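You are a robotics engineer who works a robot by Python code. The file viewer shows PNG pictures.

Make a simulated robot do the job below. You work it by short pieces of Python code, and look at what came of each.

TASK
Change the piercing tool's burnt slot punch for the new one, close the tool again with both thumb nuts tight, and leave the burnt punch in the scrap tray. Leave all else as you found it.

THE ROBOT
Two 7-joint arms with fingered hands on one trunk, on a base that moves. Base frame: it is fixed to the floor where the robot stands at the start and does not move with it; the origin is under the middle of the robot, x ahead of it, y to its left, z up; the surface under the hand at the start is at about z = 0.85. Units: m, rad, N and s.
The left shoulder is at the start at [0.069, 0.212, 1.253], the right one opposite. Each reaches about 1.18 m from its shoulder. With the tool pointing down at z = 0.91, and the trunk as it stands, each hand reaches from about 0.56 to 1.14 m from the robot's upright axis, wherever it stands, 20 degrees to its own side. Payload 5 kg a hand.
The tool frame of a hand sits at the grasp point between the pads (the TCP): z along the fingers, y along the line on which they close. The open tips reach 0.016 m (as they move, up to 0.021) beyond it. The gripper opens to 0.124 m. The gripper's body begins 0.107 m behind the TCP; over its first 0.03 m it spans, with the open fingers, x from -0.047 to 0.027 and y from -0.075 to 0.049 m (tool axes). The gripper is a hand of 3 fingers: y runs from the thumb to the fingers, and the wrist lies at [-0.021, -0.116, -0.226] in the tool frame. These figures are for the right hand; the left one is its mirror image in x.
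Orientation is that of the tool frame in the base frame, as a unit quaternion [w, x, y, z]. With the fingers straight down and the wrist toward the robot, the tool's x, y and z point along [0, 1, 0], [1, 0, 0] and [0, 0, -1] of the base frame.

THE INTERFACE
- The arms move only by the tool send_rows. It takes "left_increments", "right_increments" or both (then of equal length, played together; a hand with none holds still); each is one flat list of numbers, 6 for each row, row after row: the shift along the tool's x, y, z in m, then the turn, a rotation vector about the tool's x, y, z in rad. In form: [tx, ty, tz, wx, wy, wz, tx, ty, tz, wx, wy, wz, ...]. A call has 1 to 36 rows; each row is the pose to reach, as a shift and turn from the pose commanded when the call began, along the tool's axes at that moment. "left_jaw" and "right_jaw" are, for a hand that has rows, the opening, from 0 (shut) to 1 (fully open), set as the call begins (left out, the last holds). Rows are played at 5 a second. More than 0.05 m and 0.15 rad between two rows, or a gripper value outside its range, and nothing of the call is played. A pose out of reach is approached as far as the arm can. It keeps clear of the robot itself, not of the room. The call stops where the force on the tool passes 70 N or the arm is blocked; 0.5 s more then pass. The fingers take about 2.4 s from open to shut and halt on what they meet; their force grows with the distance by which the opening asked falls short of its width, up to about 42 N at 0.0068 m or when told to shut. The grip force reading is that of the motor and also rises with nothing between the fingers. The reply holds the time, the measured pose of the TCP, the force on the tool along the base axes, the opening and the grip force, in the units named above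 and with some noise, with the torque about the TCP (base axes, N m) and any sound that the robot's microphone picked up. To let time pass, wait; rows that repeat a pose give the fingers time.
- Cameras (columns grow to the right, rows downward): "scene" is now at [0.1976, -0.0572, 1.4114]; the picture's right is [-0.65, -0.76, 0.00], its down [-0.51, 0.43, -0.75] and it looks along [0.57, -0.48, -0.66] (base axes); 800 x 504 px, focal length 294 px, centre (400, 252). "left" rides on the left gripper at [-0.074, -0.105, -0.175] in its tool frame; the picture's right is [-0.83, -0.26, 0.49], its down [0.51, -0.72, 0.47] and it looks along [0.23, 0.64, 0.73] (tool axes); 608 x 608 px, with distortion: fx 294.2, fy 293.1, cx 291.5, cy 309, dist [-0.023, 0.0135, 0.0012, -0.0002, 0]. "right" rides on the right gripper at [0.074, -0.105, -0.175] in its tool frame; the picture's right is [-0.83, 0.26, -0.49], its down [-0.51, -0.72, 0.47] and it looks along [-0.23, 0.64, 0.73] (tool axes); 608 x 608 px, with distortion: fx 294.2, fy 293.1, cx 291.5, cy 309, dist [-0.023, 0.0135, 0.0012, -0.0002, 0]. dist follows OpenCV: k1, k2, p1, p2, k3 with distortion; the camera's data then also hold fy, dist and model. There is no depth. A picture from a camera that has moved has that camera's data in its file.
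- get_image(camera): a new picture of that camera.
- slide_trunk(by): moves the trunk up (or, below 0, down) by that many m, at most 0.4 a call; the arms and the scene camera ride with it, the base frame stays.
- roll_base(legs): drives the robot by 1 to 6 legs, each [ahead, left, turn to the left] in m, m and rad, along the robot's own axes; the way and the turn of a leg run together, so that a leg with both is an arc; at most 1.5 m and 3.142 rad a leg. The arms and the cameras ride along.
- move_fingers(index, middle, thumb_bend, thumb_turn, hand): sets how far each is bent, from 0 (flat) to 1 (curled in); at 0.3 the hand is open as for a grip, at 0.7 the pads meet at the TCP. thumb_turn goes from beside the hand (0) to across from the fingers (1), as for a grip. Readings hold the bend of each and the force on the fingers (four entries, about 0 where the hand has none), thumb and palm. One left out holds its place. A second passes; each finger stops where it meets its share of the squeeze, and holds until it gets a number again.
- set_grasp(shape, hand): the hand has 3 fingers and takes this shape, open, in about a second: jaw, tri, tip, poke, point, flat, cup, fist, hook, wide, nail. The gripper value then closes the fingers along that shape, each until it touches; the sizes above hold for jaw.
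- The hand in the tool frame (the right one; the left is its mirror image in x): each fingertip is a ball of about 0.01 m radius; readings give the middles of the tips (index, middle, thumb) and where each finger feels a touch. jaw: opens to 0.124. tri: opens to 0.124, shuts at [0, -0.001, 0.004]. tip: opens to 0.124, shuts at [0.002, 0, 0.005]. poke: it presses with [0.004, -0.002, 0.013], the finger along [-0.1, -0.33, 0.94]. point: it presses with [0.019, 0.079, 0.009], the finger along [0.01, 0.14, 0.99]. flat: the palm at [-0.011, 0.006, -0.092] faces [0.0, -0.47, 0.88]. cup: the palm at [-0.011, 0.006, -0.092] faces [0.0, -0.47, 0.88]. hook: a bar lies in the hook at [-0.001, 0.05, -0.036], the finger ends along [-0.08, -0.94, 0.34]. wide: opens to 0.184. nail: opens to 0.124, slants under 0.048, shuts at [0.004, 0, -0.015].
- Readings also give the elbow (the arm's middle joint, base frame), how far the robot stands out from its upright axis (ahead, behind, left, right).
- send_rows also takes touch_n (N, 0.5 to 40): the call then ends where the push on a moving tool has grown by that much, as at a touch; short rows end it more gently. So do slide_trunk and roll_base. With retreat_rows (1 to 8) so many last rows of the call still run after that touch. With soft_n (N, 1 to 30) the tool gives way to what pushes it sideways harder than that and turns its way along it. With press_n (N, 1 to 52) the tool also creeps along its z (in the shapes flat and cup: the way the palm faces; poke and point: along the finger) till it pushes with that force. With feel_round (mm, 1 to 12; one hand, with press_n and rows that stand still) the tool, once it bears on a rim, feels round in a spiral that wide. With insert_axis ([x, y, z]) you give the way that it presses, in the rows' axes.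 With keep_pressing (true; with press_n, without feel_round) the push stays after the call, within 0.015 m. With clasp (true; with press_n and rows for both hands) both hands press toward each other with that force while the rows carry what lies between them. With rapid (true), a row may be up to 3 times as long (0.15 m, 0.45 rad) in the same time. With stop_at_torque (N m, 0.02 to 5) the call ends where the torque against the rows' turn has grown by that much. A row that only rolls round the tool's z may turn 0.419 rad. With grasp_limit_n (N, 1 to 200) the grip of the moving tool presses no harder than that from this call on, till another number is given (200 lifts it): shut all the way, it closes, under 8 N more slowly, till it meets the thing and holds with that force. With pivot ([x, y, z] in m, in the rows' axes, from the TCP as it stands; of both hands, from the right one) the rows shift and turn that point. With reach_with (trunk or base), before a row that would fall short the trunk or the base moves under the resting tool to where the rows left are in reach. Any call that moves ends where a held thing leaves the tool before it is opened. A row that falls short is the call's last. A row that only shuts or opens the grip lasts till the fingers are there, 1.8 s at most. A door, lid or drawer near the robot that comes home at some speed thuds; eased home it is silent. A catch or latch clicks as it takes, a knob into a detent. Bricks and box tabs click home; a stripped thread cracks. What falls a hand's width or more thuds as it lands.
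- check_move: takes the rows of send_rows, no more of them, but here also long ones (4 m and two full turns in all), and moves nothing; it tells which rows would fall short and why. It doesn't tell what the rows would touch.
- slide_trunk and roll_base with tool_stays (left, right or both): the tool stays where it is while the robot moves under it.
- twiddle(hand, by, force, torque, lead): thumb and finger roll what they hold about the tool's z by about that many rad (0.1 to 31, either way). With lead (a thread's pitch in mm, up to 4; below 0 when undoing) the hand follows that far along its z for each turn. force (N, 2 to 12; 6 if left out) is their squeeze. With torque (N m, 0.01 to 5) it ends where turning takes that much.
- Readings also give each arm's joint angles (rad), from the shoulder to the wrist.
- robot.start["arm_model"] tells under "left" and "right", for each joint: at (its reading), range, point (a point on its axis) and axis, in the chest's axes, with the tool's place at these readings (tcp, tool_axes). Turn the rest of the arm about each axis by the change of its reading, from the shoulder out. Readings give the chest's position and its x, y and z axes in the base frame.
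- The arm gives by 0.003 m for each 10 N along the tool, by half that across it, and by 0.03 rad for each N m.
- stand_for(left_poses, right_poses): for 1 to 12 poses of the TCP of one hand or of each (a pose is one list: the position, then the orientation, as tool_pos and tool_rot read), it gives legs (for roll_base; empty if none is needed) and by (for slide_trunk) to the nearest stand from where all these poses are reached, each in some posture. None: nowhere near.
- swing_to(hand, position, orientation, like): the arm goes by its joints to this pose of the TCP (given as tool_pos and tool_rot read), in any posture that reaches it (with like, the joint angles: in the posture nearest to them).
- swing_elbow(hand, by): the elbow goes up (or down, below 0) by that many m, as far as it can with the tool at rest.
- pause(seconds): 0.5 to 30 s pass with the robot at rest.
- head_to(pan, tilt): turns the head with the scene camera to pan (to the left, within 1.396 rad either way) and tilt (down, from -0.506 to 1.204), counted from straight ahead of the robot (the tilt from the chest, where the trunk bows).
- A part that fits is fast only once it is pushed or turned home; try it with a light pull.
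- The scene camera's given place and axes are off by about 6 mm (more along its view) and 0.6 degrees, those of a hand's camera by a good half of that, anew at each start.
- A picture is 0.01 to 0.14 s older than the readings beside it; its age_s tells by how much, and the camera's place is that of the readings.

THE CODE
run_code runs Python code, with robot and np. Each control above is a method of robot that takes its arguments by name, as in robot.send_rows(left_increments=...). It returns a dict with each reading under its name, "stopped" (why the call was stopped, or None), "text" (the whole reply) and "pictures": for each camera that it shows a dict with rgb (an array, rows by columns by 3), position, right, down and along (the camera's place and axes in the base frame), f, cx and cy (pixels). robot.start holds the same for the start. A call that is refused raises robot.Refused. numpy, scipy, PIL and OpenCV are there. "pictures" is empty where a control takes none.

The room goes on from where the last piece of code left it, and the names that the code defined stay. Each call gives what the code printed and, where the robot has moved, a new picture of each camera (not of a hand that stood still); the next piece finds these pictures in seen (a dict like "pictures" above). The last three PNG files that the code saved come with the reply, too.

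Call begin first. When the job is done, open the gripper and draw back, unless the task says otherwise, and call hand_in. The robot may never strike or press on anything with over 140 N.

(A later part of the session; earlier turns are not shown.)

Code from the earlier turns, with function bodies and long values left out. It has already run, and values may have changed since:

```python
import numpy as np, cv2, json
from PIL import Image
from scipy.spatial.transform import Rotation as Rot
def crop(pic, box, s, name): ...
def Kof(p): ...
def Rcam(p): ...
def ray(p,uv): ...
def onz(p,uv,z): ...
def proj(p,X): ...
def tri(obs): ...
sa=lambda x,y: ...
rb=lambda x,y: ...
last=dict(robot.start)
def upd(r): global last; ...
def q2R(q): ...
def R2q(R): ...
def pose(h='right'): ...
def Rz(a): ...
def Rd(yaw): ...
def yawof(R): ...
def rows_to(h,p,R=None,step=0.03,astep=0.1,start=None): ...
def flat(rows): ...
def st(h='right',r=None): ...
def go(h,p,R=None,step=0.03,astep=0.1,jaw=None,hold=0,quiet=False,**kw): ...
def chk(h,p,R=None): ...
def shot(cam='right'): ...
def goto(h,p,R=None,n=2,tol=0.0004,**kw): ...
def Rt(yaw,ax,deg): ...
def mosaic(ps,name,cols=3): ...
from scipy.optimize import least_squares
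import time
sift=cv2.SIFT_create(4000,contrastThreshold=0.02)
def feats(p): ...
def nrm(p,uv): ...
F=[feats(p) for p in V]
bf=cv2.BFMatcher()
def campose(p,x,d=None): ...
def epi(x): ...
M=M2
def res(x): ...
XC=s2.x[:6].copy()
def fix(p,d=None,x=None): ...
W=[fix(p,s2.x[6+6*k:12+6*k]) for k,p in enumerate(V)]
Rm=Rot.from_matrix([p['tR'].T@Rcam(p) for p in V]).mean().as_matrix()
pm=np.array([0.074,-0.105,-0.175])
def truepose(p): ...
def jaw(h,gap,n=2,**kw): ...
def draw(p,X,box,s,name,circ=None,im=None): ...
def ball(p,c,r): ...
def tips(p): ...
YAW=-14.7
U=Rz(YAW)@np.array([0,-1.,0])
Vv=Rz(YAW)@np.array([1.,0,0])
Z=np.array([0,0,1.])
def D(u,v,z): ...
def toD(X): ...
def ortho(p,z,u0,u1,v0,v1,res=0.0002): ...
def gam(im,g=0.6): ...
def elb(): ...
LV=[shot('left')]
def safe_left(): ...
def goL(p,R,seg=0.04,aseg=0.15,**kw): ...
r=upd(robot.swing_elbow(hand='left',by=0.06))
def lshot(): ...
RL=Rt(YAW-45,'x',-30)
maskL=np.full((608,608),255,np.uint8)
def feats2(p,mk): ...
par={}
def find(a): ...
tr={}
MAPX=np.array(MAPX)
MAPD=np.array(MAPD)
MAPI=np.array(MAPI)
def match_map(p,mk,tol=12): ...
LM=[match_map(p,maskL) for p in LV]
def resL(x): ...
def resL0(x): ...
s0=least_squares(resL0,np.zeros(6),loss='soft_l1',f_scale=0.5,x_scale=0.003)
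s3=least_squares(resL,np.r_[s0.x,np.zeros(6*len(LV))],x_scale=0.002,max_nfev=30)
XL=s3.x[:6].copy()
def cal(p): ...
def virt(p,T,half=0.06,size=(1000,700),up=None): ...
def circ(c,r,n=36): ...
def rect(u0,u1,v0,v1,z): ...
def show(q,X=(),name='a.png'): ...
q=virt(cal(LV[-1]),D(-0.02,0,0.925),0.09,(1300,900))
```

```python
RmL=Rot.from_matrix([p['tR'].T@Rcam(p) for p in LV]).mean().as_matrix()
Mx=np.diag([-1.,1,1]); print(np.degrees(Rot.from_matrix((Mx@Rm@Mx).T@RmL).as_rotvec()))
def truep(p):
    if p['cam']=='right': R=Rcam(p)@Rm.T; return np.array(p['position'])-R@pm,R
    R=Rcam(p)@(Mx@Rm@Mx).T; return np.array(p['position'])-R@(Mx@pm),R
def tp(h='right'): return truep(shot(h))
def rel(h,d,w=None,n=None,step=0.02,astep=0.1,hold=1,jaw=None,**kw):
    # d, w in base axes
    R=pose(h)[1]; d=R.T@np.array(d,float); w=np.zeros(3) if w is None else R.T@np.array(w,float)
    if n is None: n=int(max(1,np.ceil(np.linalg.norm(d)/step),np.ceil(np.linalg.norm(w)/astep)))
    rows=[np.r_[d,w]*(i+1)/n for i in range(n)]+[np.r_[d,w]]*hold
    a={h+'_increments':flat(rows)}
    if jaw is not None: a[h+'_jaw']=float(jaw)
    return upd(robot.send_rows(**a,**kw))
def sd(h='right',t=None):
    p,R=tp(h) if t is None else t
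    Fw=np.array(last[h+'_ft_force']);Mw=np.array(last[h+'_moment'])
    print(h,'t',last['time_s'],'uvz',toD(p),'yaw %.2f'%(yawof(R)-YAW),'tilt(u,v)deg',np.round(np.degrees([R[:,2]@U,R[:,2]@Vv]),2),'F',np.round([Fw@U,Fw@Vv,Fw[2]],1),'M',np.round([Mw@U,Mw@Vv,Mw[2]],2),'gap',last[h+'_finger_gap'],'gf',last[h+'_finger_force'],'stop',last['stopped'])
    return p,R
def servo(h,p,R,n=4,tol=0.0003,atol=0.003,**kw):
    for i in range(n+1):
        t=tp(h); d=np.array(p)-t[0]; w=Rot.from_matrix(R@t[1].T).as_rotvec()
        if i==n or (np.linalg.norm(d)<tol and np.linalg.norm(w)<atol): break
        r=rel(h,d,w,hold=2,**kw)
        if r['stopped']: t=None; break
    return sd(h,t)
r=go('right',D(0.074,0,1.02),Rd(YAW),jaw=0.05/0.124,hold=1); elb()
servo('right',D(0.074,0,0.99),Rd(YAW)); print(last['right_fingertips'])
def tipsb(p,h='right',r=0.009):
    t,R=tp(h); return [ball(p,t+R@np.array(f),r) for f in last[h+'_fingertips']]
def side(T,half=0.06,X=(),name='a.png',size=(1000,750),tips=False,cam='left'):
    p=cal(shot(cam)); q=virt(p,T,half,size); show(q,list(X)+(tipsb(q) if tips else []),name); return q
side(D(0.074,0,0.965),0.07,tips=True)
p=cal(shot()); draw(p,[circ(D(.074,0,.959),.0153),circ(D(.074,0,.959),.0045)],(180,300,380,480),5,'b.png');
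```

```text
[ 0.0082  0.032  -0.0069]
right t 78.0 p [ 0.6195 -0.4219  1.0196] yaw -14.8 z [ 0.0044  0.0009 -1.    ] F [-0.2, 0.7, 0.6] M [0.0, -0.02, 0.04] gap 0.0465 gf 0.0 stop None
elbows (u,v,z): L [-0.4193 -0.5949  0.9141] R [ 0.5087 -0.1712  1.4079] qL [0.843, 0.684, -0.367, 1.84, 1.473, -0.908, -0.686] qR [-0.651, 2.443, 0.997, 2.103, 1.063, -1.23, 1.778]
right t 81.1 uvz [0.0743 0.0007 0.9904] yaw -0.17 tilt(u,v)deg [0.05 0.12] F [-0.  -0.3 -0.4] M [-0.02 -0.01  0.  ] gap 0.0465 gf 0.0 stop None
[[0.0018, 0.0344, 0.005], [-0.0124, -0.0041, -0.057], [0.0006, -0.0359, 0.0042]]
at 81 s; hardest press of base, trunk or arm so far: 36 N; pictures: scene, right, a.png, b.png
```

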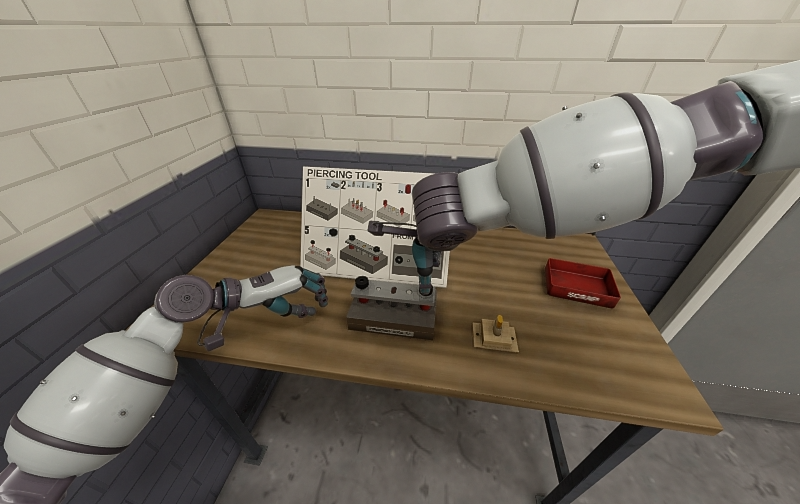

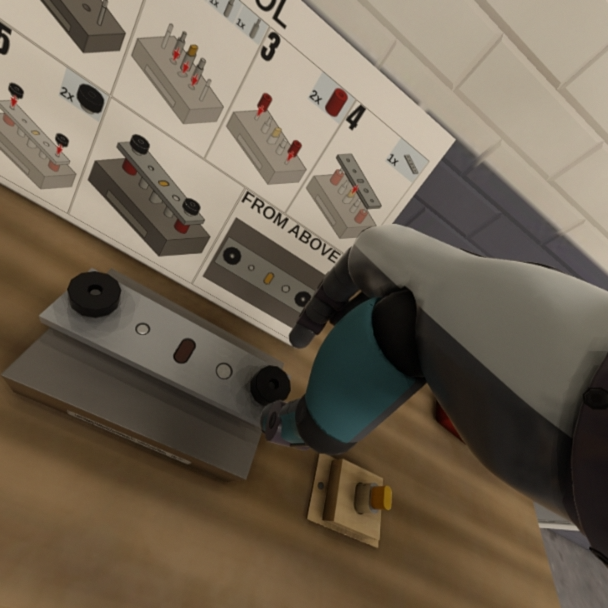

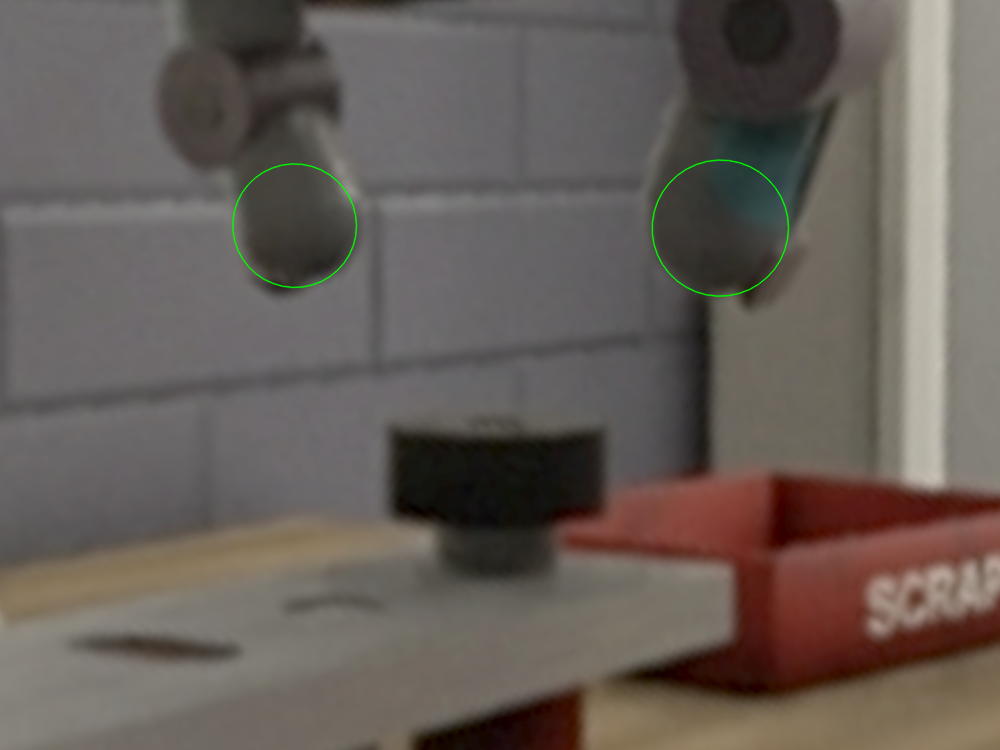

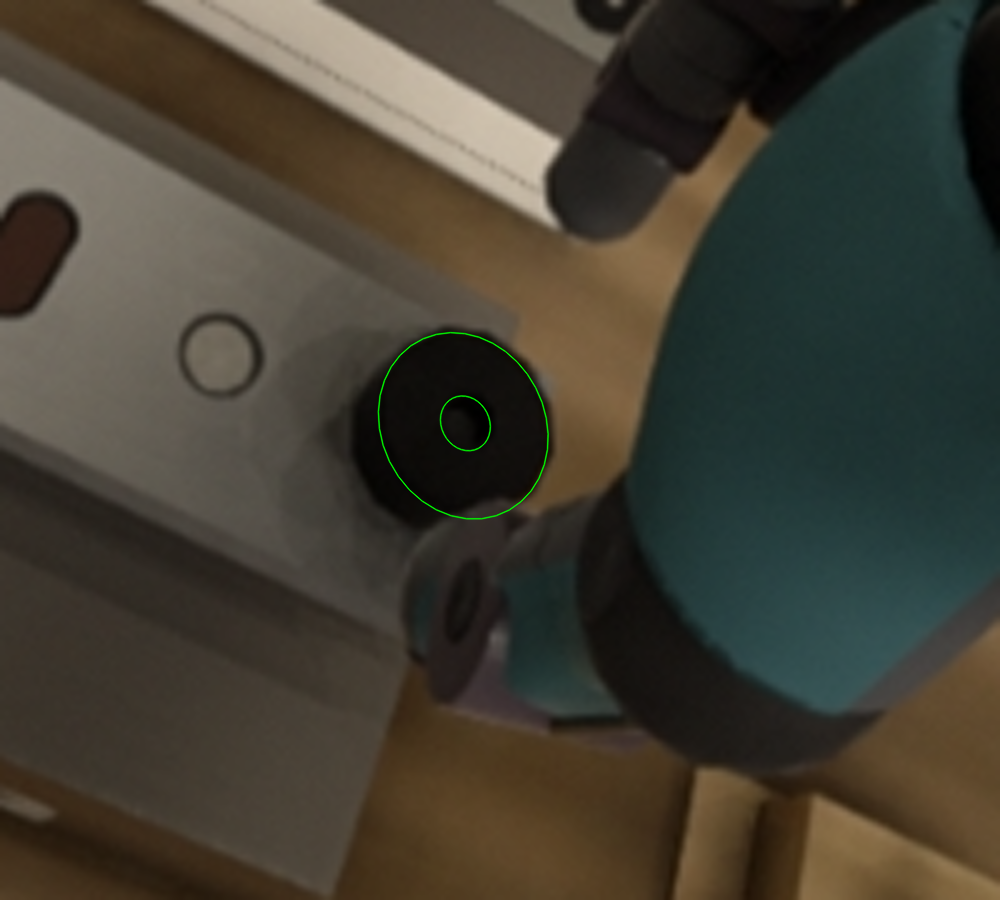

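```python
servo('right',D(0.075,0.0005,0.957),Rd(YAW),n=3)
before=cal(shot())
r=upd(robot.twiddle(hand='right',by=-1.5,force=10)); print(r['text'])
sd()
side(D(0.074,0,0.955),0.06,tips=True,X=[circ(D(.074,0,.959),.0153)])
after=cal(shot())
Image.fromarray(gam(np.hstack([ortho(k,0.959,0.04,0.11,-0.035,0.035,0.00012) for k in (before,after)]),0.45)).save('b.png')
```

```text
right t 83.5 uvz [0.0755 0.0008 0.9575] yaw -0.00 tilt(u,v)deg [-0.08  0.2 ] F [ 0.2  0.8 -0.4] M [-0.02 -0.03  0.01] gap 0.0465 gf 0.1 stop None
time_s: 92.8
left_tool_pos: [0.6447, -0.1601, 0.8994]
left_tool_rot: [0.252, 0.931, 0.253, 0.069]
left_ft_force: [0.3, -0.1, -0.5]
left_mean force: [0.08, -0.02, -0.03]
left_moment: [0.0, 0.0, -0.02]
left_finger_gap: 0.0116
left_finger_force: 0.1
left_shape: jaw
left_bend: [0.66, 0.67, 0.67, 1.0]
left_finger forces: [0.0, 0.1, 0.1, 0.0, 0.1, 0.1]
left_fingertips: [[-0.0071, 0.0158, 0.0047], [0.0149, 0.015, 0.0041], [0.0, -0.0169, 0.0038]]
left_joint angles: [0.838, 0.682, -0.368, 1.834, 1.475, -0.906, -0.693]
left_elbow: [0.1656, 0.2111, 0.9131]
right_tool_pos: [0.6193, -0.417, 0.9577]
right_tool_rot: [0.001, 0.792, 0.61, 0.001]
right_ft_force: [-0.1, -0.5, -0.8]
right_mean force: [0.86, -0.1, 0.15]
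right_moment: [0.01, -0.02, -0.01]
right_finger_gap: 0.0373
right_finger_force: 0.1
right_shape: tip
right_bend: [0.59, 0.95, 0.58, 1.0]
right_finger forces: [0.1, 0.0, 0.0, 0.1, 0.0, 0.0]
right_fingertips: [[0.0052, 0.0267, 0.0046], [-0.0127, -0.0053, -0.0603], [-0.0028, -0.0295, 0.0021]]
right_joint angles: [-0.754, 2.468, 0.963, 2.086, 0.946, -1.206, 1.854]
right_elbow: [0.3624, -0.7797, 1.3744]
trunk travel left (down, up): [-0.446, 0.118]
robot x, y, heading: [-0.0815, -0.2968, -0.005]
stands out: [0.769, 0.26, 0.598, 0.579]
chest position: [-0.0279, -0.2935, 1.2636]
chest axes: [[0.8998, -0.003, -0.4364], [0.0033, 1.0, 0.0], [0.4364, -0.0014, 0.8998]]
head pan, tilt: [-0.099, 0.648]
hardest press of base, trunk or arm so far: 36 N
stops so far: 2
fingers rolled: -1.449
strokes: 3
right t 92.8 uvz [0.076  0.0011 0.9571] yaw -0.01 tilt(u,v)deg [-0.06  0.17] F [ 0.5  0.  -0.8] M [ 0.02  0.01 -0.01] gap 0.0373 gf 0.1 stop None
at 93 s; hardest press of base, trunk or arm so far: 36 N; pictures: scene, right, a.png, b.png
```

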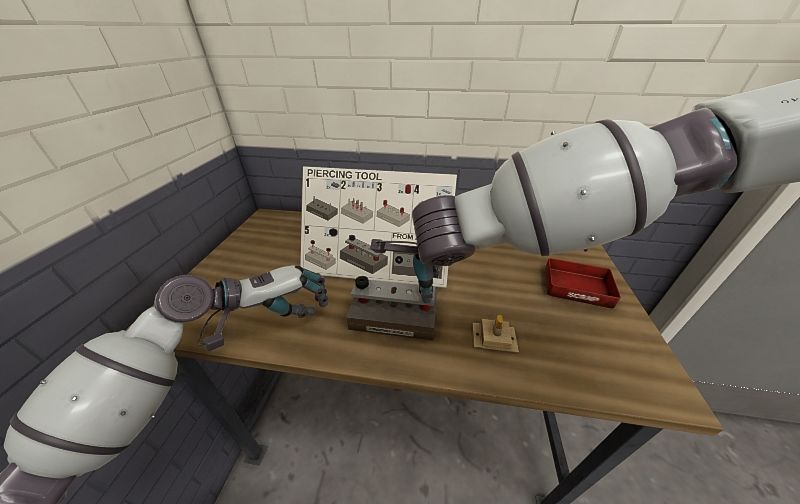

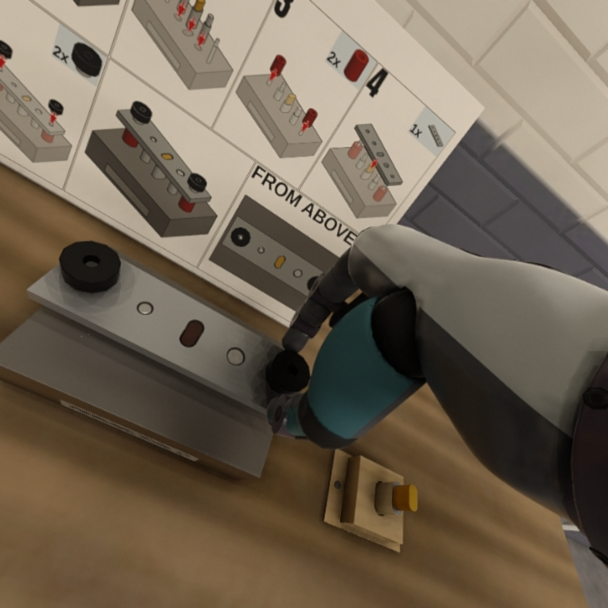

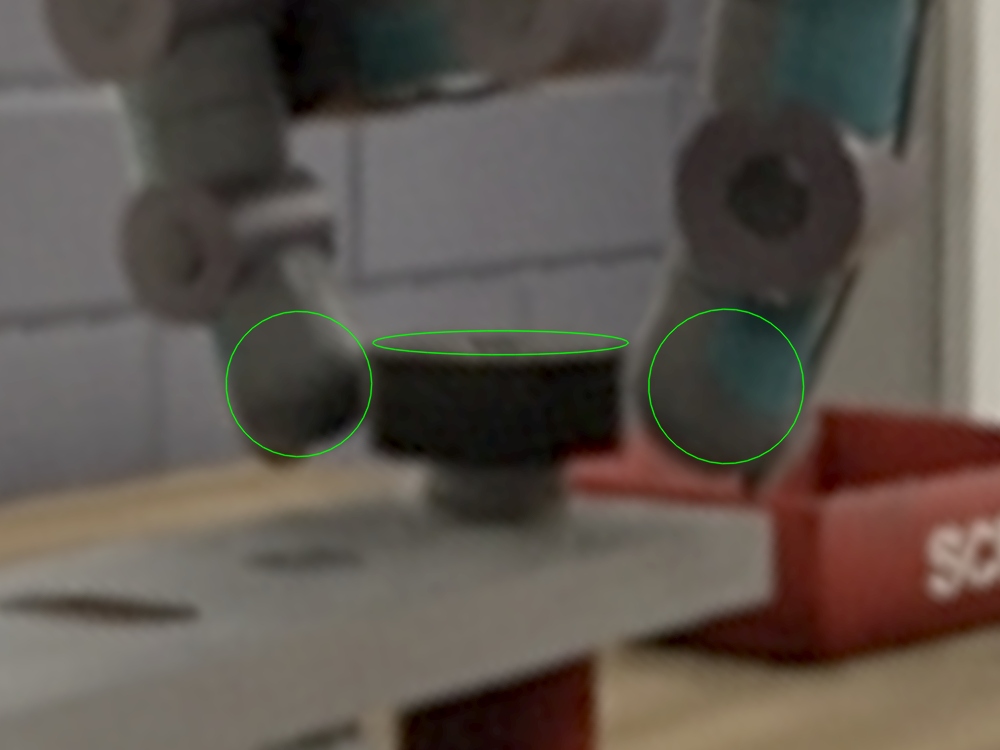

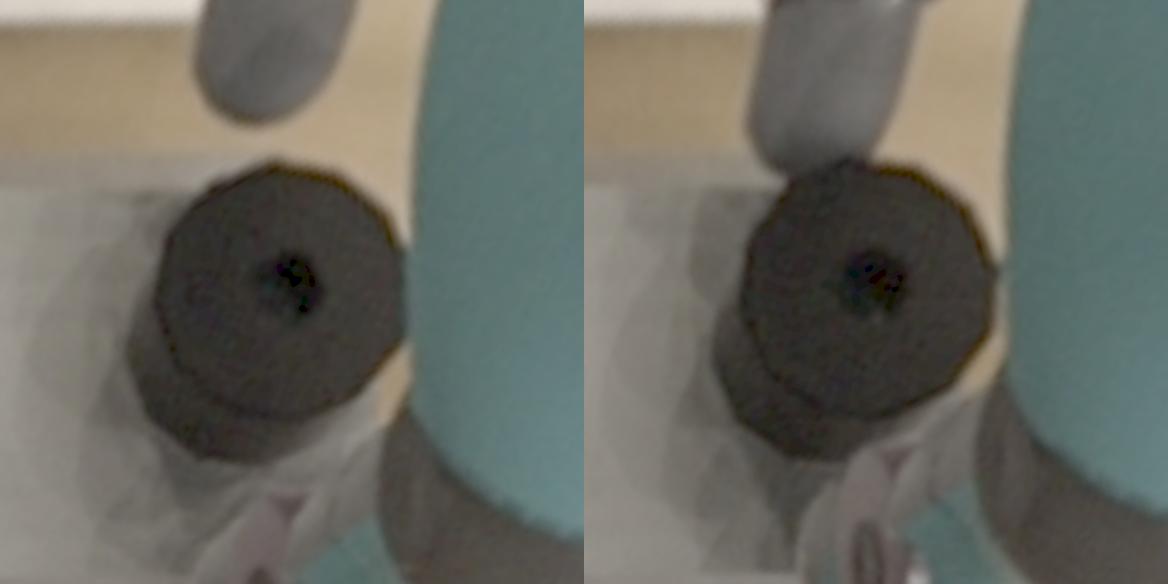

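```python
def tw(by,h='right',**kw):
    r=upd(robot.twiddle(hand=h,by=by,**kw)); t=r['text'].split('\n')
    skip=('left_','right_','trunk','robot x','stands','chest','head','time','hardest','stops so')
    print([l for l in t if not l.startswith(skip)], r.get(h+'_mean force')); sd(h); return r
def vplane(p,T,w=0.05,z0=0.925,z1=0.985,res=0.0001):
    # picture on the upright plane through T facing the camera
    a=np.array(T)-p['position']; a[2]=0; a/=np.linalg.norm(a); r=np.cross(a,Z)
    ss=np.arange(-w/2,w/2,res); zs=np.arange(z1,z0,-res); s_,z_=np.meshgrid(ss,zs)
    X=np.array([T[0],T[1],0])+s_.reshape(-1,1)*r+z_.reshape(-1,1)*Z
    c=(X-p['position'])@Rcam(p); x=c[:,0]/c[:,2]; y=c[:,1]/c[:,2]; k=p.get('dist',np.zeros(5)); r2=x*x+y*y
    f=1+k[0]*r2+k[1]*r2*r2
    xd=x*f+2*k[2]*x*y+k[3]*(r2+2*x*x); yd=y*f+k[2]*(r2+2*y*y)+2*k[3]*x*y
    mx=(p['f']*xd+p['cx']).reshape(s_.shape).astype(np.float32); my=(p.get('fy',p['f'])*yd+p['cy']).reshape(s_.shape).astype(np.float32)
    im=cv2.remap(p['rgb'],mx,my,cv2.INTER_CUBIC)
    return im,ss,zs
def nuth(p,u):
    im,ss,zs=vplane(p,D(u,0,0)); g=im.astype(float).mean(2)[:,abs(ss)<0.005].mean(1)
    k=np.argmin(cv2.GaussianBlur(g.reshape(-1,1),(1,61),20)[:,0]); lo=g[k-20:k+20].mean()
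    a=k
    while a>0 and g[a]<lo+14: a-=1
    b=k
    while b<len(g)-1 and g[b]<lo+14: b+=1
    return round(zs[a],4),round(zs[b],4)
def ruled(p,T,**kw):
    im,ss,zs=vplane(p,T,**kw); im=gam(im,0.6).copy()
    for z in np.arange(np.ceil(zs[-1]*200)/200,zs[0],0.005):
        y=int(round((zs[0]-z)/(zs[0]-zs[1]))); cv2.line(im,(0,y),(14,y),(0,255,0),1); cv2.putText(im,'%.0f'%(z*1000),(16,y+4),0,0.4,(0,255,0),1)
    x=len(ss)//2; cv2.line(im,(x,0),(x,25),(0,255,0),1); cv2.line(im,(x,len(zs)-25),(x,len(zs)),(0,255,0),1)
    return im
l0=cal(LV[-1]); l1=cal(shot('left'))
tw(-6.28,force=8,lead=-1.25)
l2=cal(shot('left'))
print([nuth(p,0.074) for p in (l0,l1,l2)])
Image.fromarray(np.hstack([ruled(p,D(.074,0,0)) for p in (l0,l1,l2)])).save('a.png')
```

```text
['fingers rolled: -6.283', 'strokes: 7'] [0.5, 0.33, 0.07]
right t 161.2 uvz [0.0751 0.0003 0.9571] yaw -0.94 tilt(u,v)deg [0.16 0.78] F [-0.6 -0.7  0. ] M [-0.02  0.03 -0.01] gap 0.0402 gf 0.2 stop None
[(np.float64(0.956), np.float64(0.9377)), (np.float64(0.9566), np.float64(0.9375)), (np.float64(0.9589), np.float64(0.9444))]
at 161 s; hardest press of base, trunk or arm so far: 36 N; pictures: scene, right, a.png
```

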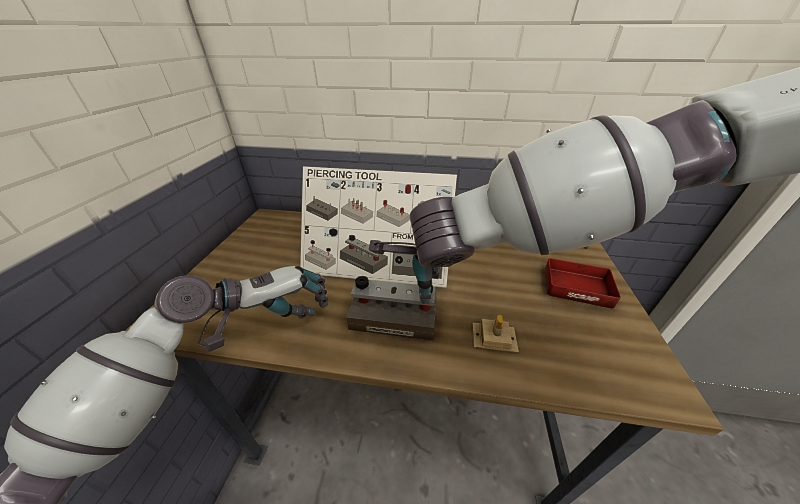

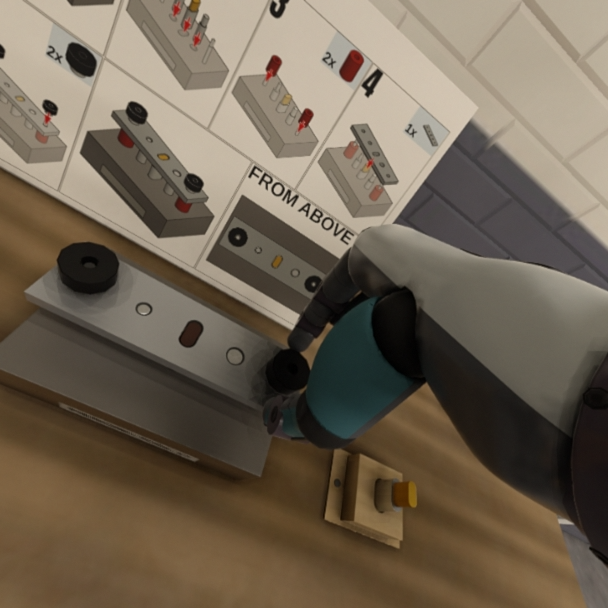

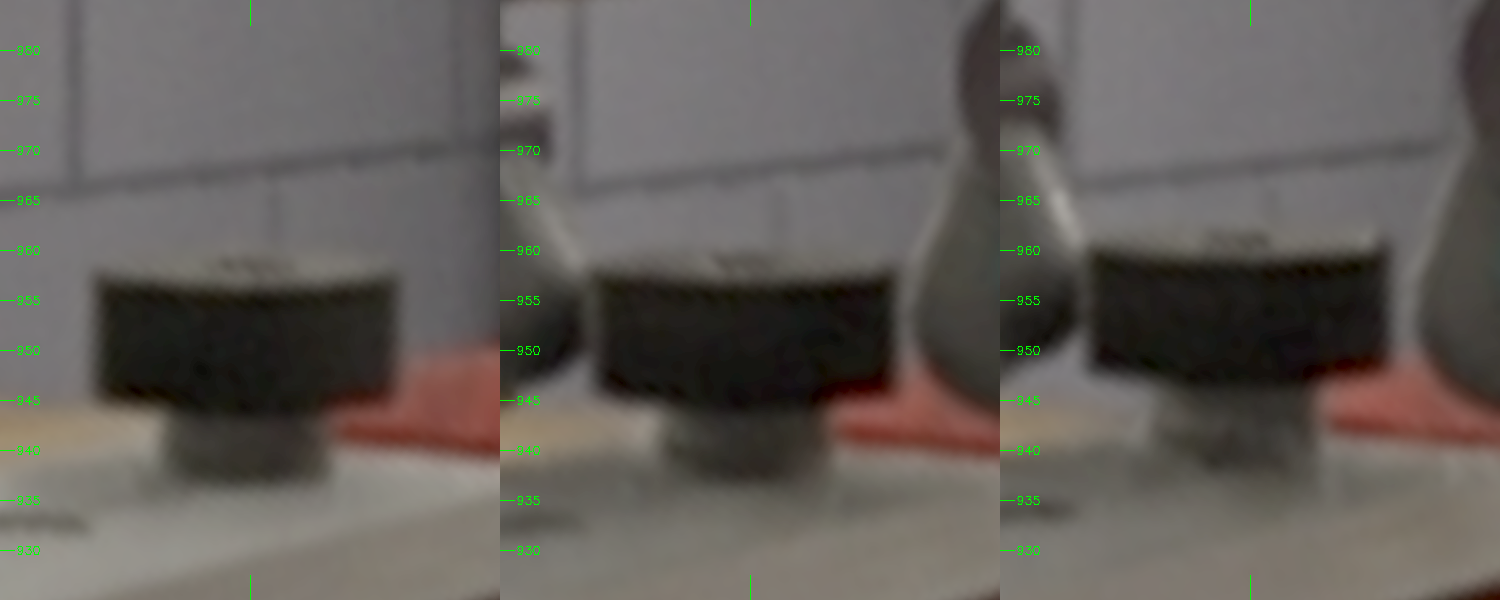

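```python
servo('right',D(0.075,0.0005,0.960),Rd(YAW),n=2)
tw(-12.56,force=7,lead=-2.25)
l3=cal(shot('left'))
print([nuth(p,0.074) for p in (l2,l3)],last['right_fingertips'],last['right_finger forces'])
Image.fromarray(np.hstack([ruled(p,D(.074,0,0)) for p in (l2,l3)])).save('a.png')
```

```text
right t 162.8 uvz [ 0.0746 -0.0003  0.96  ] yaw 0.09 tilt(u,v)deg [-0.28 -0.3 ] F [-0.2 -0.1  0.3] M [ 0.05 -0.01  0.02] gap 0.0402 gf 0.0 stop None
['fingers rolled: -6.981', 'strokes: 7'] [0.19, -0.18, -0.19]
right t 230.9 uvz [ 0.0745 -0.0007  0.9622] yaw 39.48 tilt(u,v)deg [0.86 0.75] F [ 0.2 -0.1  0.6] M [-0.    0.01 -0.02] gap 0.0403 gf 0.3 stop None
[(np.float64(0.9589), np.float64(0.9444)), (np.float64(0.96), np.float64(0.9445))] [[0.0008, 0.0279, 0.0051], [-0.0129, -0.0042, -0.0588], [0.0, -0.0297, 0.003]] [0.1, 0.0, 0.0, 0.0, 0.0, 0.1]
at 231 s; hardest press of base, trunk or arm so far: 36 N; pictures: scene, right, a.png
```

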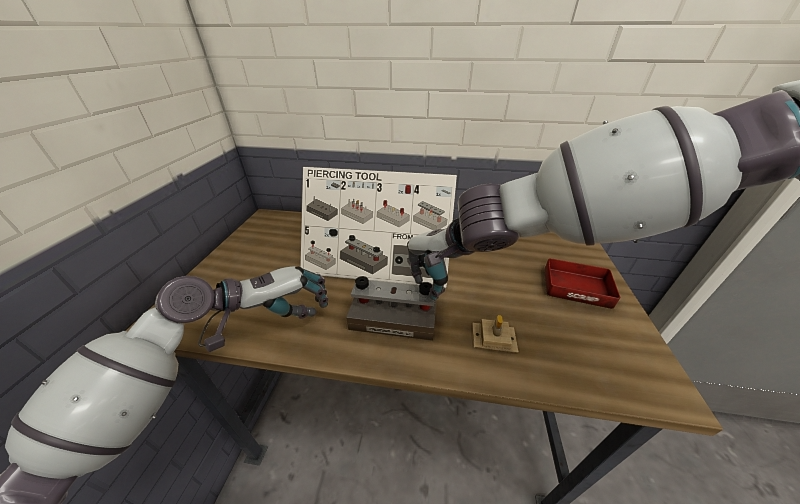

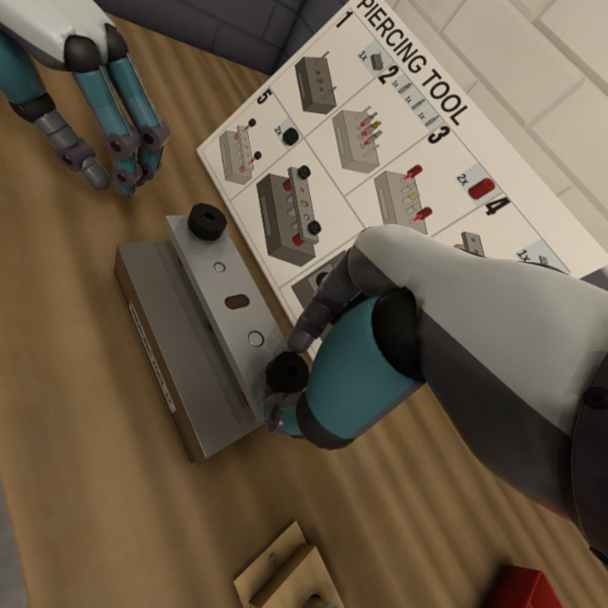

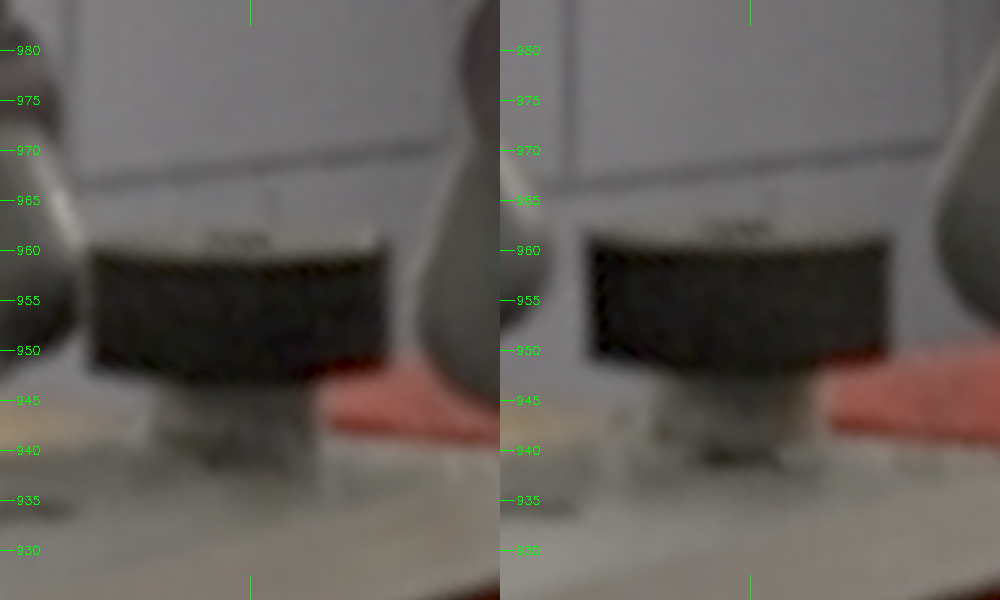

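```python
print(last['text'][-400:]); print(r.keys())
servo('right',D(0.075,0.0005,0.961),Rd(YAW),n=2)
r=jaw('right',0,n=3,grasp_limit_n=8); sd()
r=rel('right',[0,0,0.006],n=6,touch_n=4); sd(); print(r['right_finger forces'])
l4=cal(shot('left'));print(nuth(l4,0.074))
Image.fromarray(np.hstack([ruled(p,D(.074,0,0)) for p in (l3,l4)])).save('a.png')
```

```text
taken
dict_keys(['stopped', 'text', 'time_s', 'left_tool_pos', 'left_tool_rot', 'left_ft_force', 'left_mean force', 'left_moment', 'left_finger_gap', 'left_finger_force', 'left_shape', 'left_bend', 'left_finger forces', 'left_fingertips', 'left_joint angles', 'left_elbow', 'right_tool_pos', 'right_tool_rot', 'right_ft_force', 'right_mean force', 'right_moment', 'right_finger_gap', 'right_finger_force', 'right_shape', 'right_bend', 'right_finger forces', 'right_fingertips', 'right_joint angles', 'right_elbow', 'trunk travel left (down, up)', 'robot x, y, heading', 'stands out', 'chest position', 'chest axes', 'head pan, tilt', 'hardest press of base, trunk or arm so far', 'stops so far', 'fingers rolled', 'strokes', 'pictures'])
right t 235.2 uvz [ 0.0747 -0.0001  0.9612] yaw 0.09 tilt(u,v)deg [ 0.46 -0.18] F [ 0.2 -0.9  0.2] M [-0.04 -0.   -0.01] gap 0.0402 gf 0.0 stop None
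right t 237.1 p [ 0.6208 -0.4162  0.9614] yaw -14.5 z [-0.0039 -0.0081 -1.    ] F [-0.8, 0.1, 0.4] M [0.01, -0.01, -0.03] gap 0.0255 gf 8.0 stop None
[[0.0021, 0.0219, 0.0042], [-0.0125, -0.0036, -0.0682], [-0.0004, -0.0237, 0.004]] [6.7, 0.0, 0.0, 0.0, 7.6, 0.0]
right t 237.1 uvz [0.0747 0.     0.9609] yaw 0.10 tilt(u,v)deg [ 0.47 -0.18] F [ 0.1 -0.8  0.4] M [ 0.01  0.01 -0.03] gap 0.0255 gf 8.0 stop None
right t 238.4 uvz [0.0747 0.0002 0.9611] yaw 0.10 tilt(u,v)deg [ 0.45 -0.16] F [-0.1 -1.7  0.1] M [-0.01  0.02  0.02] gap 0.0252 gf 8.1 stop None
[6.4, 0.0, 0.1, 0.0, 7.6, 0.0]
(np.float64(0.96), np.float64(0.9448))
at 238 s; hardest press of base, trunk or arm so far: 36 N; pictures: scene, right, a.png
```

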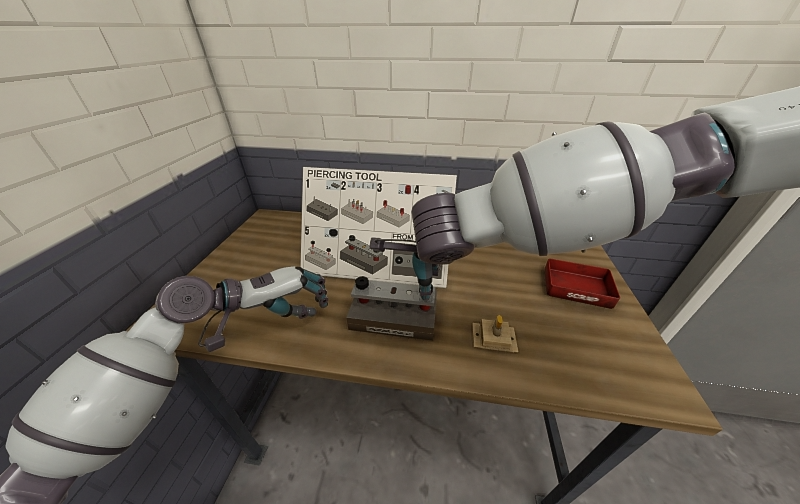

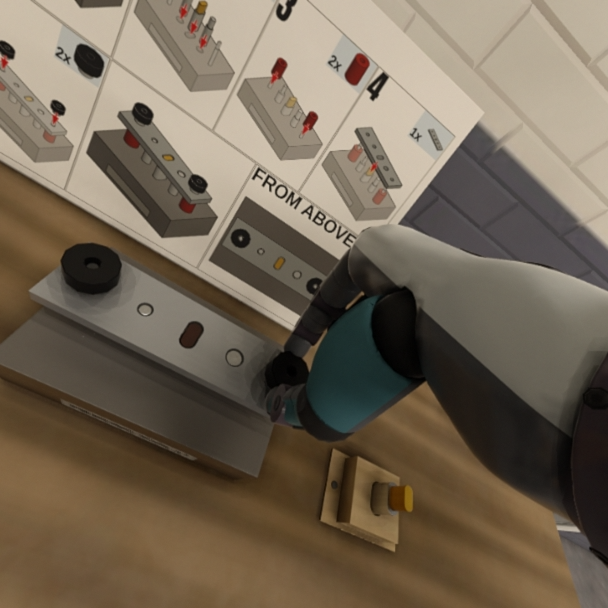

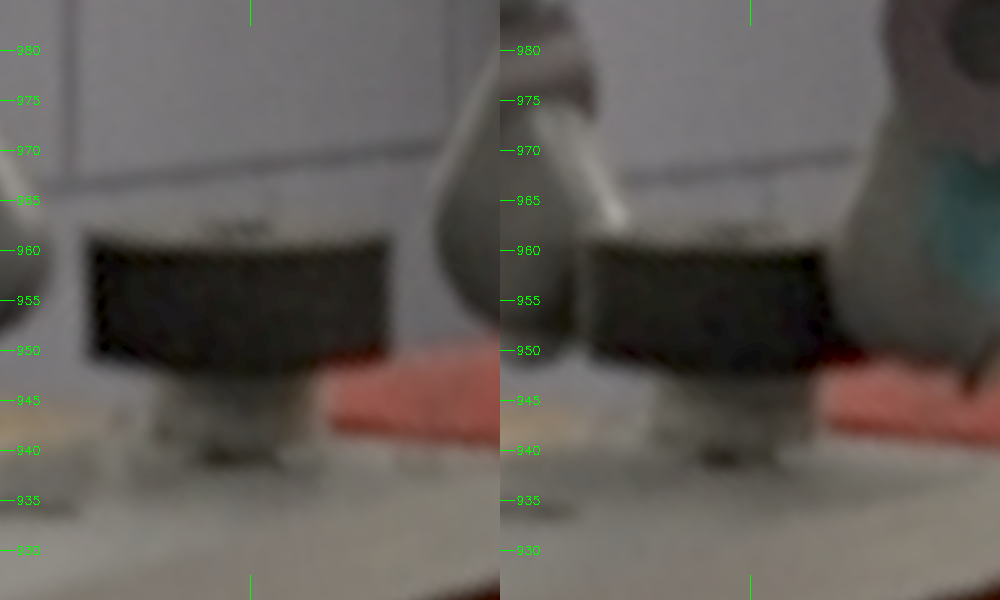

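```python
print(r['stopped']); print(r['text'][:300]); print(r['text'][-300:])
def shot(cam='right'):
    r=robot.get_image(camera=cam)
    p=dict(r['pictures'][cam]); p['cam']=cam
    if cam!='scene': p['tp'],p['tR']=pose(cam)
    return p
```

```text
stopped in row 4 (right hand): the force on the tool changed by as much as was asked; the commanded pose now lies on the row's line, as far along as the tool got
time_s: 238.4
left_tool_pos: [0.6449, -0.1607, 0.8981]
left_tool_rot: [0.254, 0.931, 0.253, 0.07]
left_ft_force: [-0.9, -0.2, 1.4]
left_moment: [-0.01, 0.0, 0.02]
left_finger_gap: 0.0116
left_finger_force: 0.0
left_shape: jaw
left_bend: [0.66, 0.67, 0.67, 1.0]
left_finger forces: [0.1, 0.0, 0.0, 0.0
33, 1.0, 0.0], [0.4341, -0.0015, 0.9009]]
head pan, tilt: [-0.099, 0.648]
hardest press of base, trunk or arm so far: 36 N
stops so far: 2
stopped in row 4 (right hand): the force on the tool changed by as much as was asked; the commanded pose now lies on the row's line, as far along as the tool got
at 238 s; hardest press of base, trunk or arm so far: 36 N; pictures: none, as the robot has not moved
```

```python
r=tw(-12.56,force=7,lead=-1.6); print(r['stopped'])
l5=cal(shot('left'));print(nuth(l5,0.074))
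Image.fromarray(np.hstack([ruled(p,D(.074,0,0)) for p in (l4,l5)])).save('a.png')
```

```text
['fingers rolled: -6.981', 'strokes: 7'] [0.31, -0.16, 0.19]
right t 305.0 uvz [0.0748 0.0013 0.9637] yaw 39.82 tilt(u,v)deg [0.44 1.08] F [-0.1 -0.   0.6] M [-0.04  0.04  0.01] gap 0.0326 gf 0.0 stop None
None
(np.float64(0.9612), np.float64(0.9461))
at 305 s; hardest press of base, trunk or arm so far: 36 N; pictures: scene, right, a.png
```

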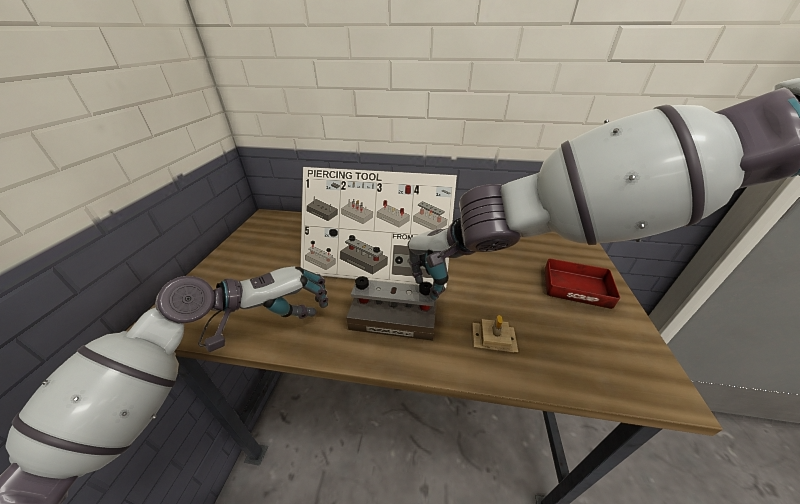

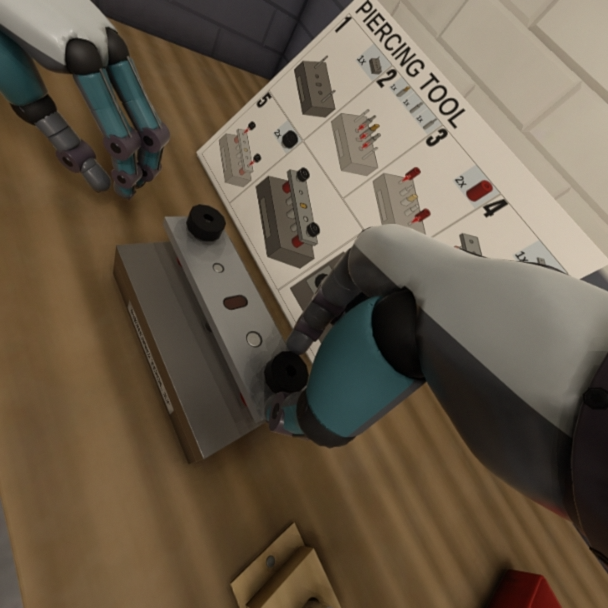

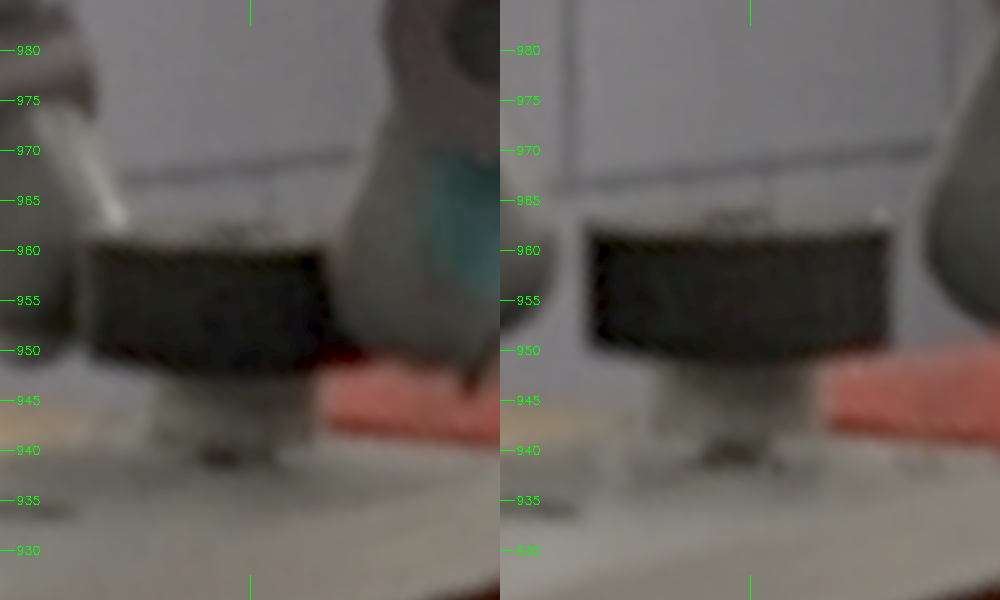

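```python
def undo(u,ncalls,h0):
    ims=[]
    for i in range(ncalls):
        t0=time.time()
        servo('right',D(u+0.0008,0.0005,h0+0.0012),Rd(YAW),n=2,tol=0.0006,atol=0.006)
        r=tw(-12.56,force=7,lead=-1.25)
        l=cal(shot('left')); hh=nuth(l,u); print('stop',r['stopped'],hh,'wall s',round(time.time()-t0)); ims.append(ruled(l,D(u,0,0),z0=0.93,z1=0.99))
        h0=hh[0]
        if r['stopped'] or r['right_finger_force']>2 or r['strokes']<6: break
    Image.fromarray(np.hstack(ims)).save('a.png'); return h0
hR=undo(0.074,3,0.9612)
```

```text
right t 307.7 uvz [ 0.0742 -0.0003  0.9611] yaw 0.48 tilt(u,v)deg [-0.26 -0.23] F [-0.2  0.6  0.1] M [-0.02  0.04  0.  ] gap 0.0363 gf 0.0 stop None
['fingers rolled: -6.981', 'strokes: 7'] [-0.02, 0.1, -0.14]
right t 375.4 uvz [0.0738 0.0006 0.9621] yaw 40.02 tilt(u,v)deg [-0.1   0.06] F [-0.5 -0.   0.2] M [0.02 0.04 0.02] gap 0.0363 gf 0.1 stop None
stop None (np.float64(0.9625), np.float64(0.9477)) wall s 82
right t 378.4 uvz [0.0726 0.0011 0.9626] yaw -0.11 tilt(u,v)deg [-0.01  0.16] F [-0.2  0.5  0.4] M [-0.02  0.01 -0.04] gap 0.0362 gf 0.0 stop None
['fingers rolled: -5.934', 'strokes: 7'] [0.64, -0.3, -0.61]
right t 442.9 uvz [0.0769 0.0018 0.9666] yaw 39.66 tilt(u,v)deg [0.16 0.51] F [ 0.1  0.1 -0.7] M [-0.01 -0.   -0.04] gap 0.0345 gf 0.0 stop None
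stop None (np.float64(0.9626), np.float64(0.9479)) wall s 89
right t 445.7 uvz [0.0756 0.0021 0.9633] yaw 0.07 tilt(u,v)deg [-0.3  -0.29] F [ 0.6 -1.  -0.9] M [-0.03 -0.02 -0.02] gap 0.0345 gf 0.0 stop None
['fingers rolled: -5.934', 'strokes: 6', 'stopped: it has come off its thread and is still held'] None
right t 503.1 uvz [ 0.074  -0.0049  0.975 ] yaw 41.05 tilt(u,v)deg [-0.2   0.56] F [-1.2  0.2  1.1] M [0.05 0.05 0.01] gap 0.0228 gf 2.8 stop it has come off its thread and is still held
stop it has come off its thread and is still held (np.float64(0.9627), np.float64(0.9477)) wall s 61
at 503 s; hardest press of base, trunk or arm so far: 36 N; pictures: scene, right, a.png
```

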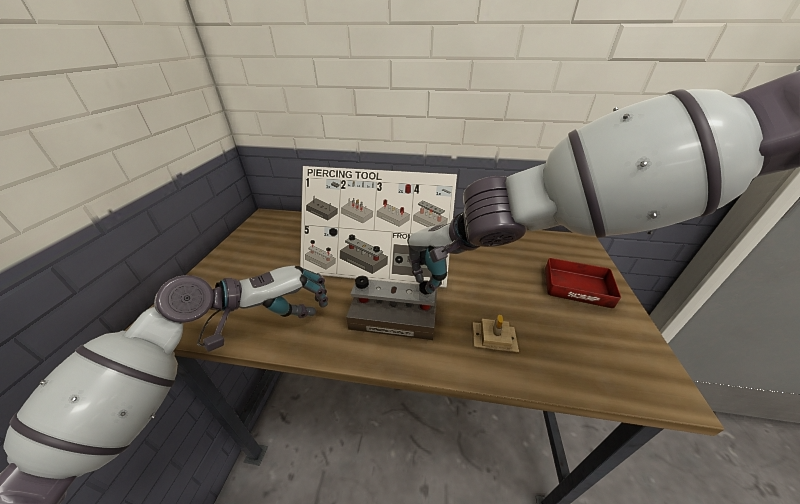

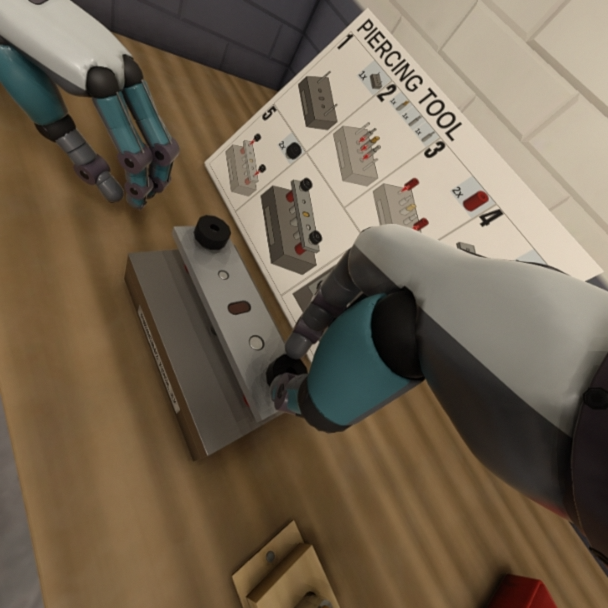

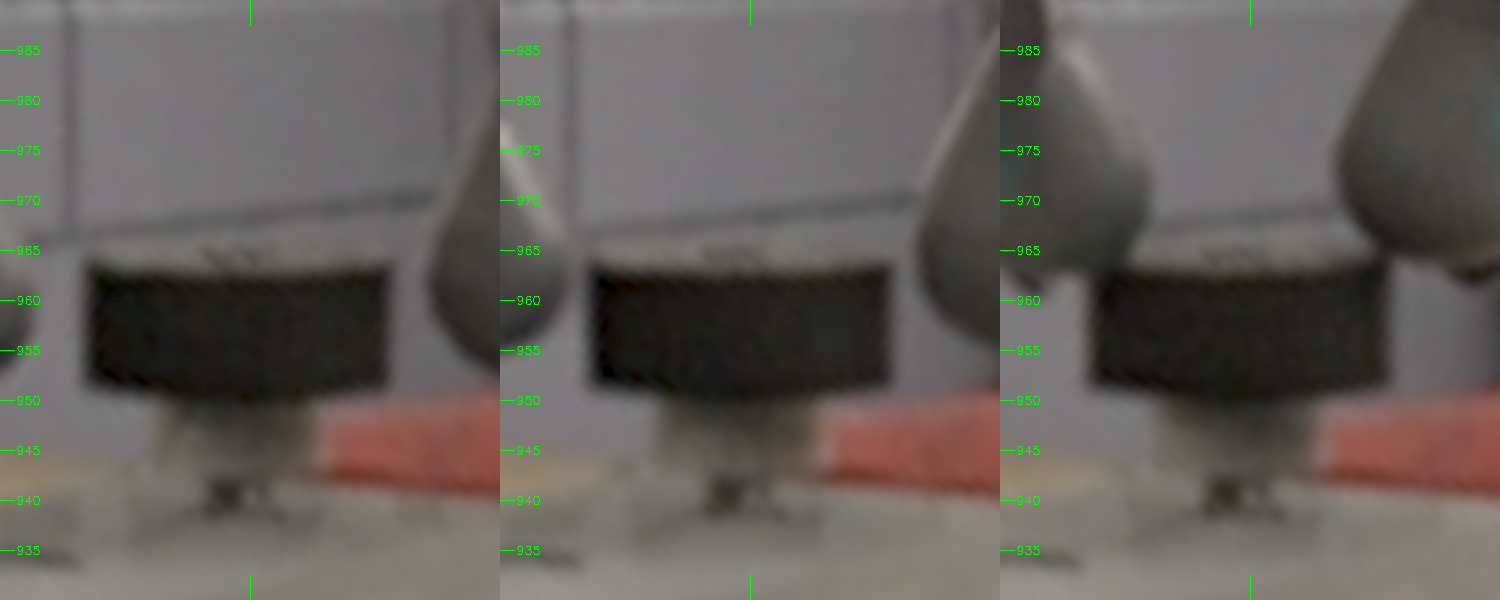

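```python
jaw('right',0.046,n=2,grasp_limit_n=200)
servo('right',D(0.0748,0.0005,0.975),Rd(YAW),n=2,tol=0.0006)
servo('right',D(0.0748,0.0005,0.962),Rd(YAW),n=3)
r=jaw('right',0,n=3,grasp_limit_n=10); sd()
r=rel('right',[0,0,0.006],n=6,touch_n=5); sd(); print(r['right_finger forces'])
l4=cal(shot('left'));print(nuth(l4,0.074))
Image.fromarray(ruled(l4,D(.074,0,0),z0=0.93,z1=0.99,w=0.08)).save('a.png')
```

```text
right t 504.2 p [ 0.6142 -0.4146  0.9754] yaw 26.4 z [ 0.0083  0.0019 -1.    ] F [-0.3, -0.1, 0.0] M [-0.02, -0.04, -0.02] gap 0.0459 gf 0.2 stop None
[[0.0004, 0.0321, 0.0052], [-0.0126, -0.0032, -0.0572], [-0.0009, -0.0337, 0.0043]] [0.0, 0.0, 0.0, 0.0, 0.1, 0.0]
right t 507.3 uvz [0.0765 0.0006 0.976 ] yaw 0.35 tilt(u,v)deg [0.1  0.05] F [0.3 0.7 0.2] M [0.01 0.01 0.02] gap 0.0458 gf 0.0 stop None
right t 510.0 uvz [0.0745 0.0009 0.962 ] yaw -0.09 tilt(u,v)deg [-0.02  0.09] F [-0.8 -0.5  0.1] M [-0.03  0.01 -0.03] gap 0.0458 gf 0.1 stop None
right t 512.2 p [ 0.6215 -0.4181  0.9628] yaw -14.7 z [ 0.0016  0.0012 -1.    ] F [0.2, 0.8, -0.2] M [-0.02, -0.02, 0.06] gap 0.0287 gf 7.1 stop None
[[0.0017, 0.0231, 0.0049], [-0.0132, -0.0049, -0.0686], [0.0002, -0.0239, 0.0026]] [5.6, 0.0, 0.0, 0.1, 5.4, 0.0]
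right t 512.2 uvz [0.0744 0.0009 0.9619] yaw -0.04 tilt(u,v)deg [-0.03  0.12] F [-0.8 -0.  -0.2] M [ 0.02 -0.01  0.06] gap 0.0287 gf 7.1 stop None
right t 513.7 uvz [0.0754 0.0012 0.9634] yaw -0.05 tilt(u,v)deg [-0.14  0.01] F [ 0.3 -1.1 -0.3] M [ 0.01 -0.04 -0.01] gap 0.0263 gf 9.9 stop stopped in row 5 (right hand): the force on the tool changed by as much as was asked; the commanded pose now lies on the row's line, as far along as the tool got
[7.0, 0.0, 0.0, 0.1, 8.1, 0.1]
(np.float64(0.9629), np.float64(0.9473))
at 514 s; hardest press of base, trunk or arm so far: 36 N; pictures: scene, right, a.png
```

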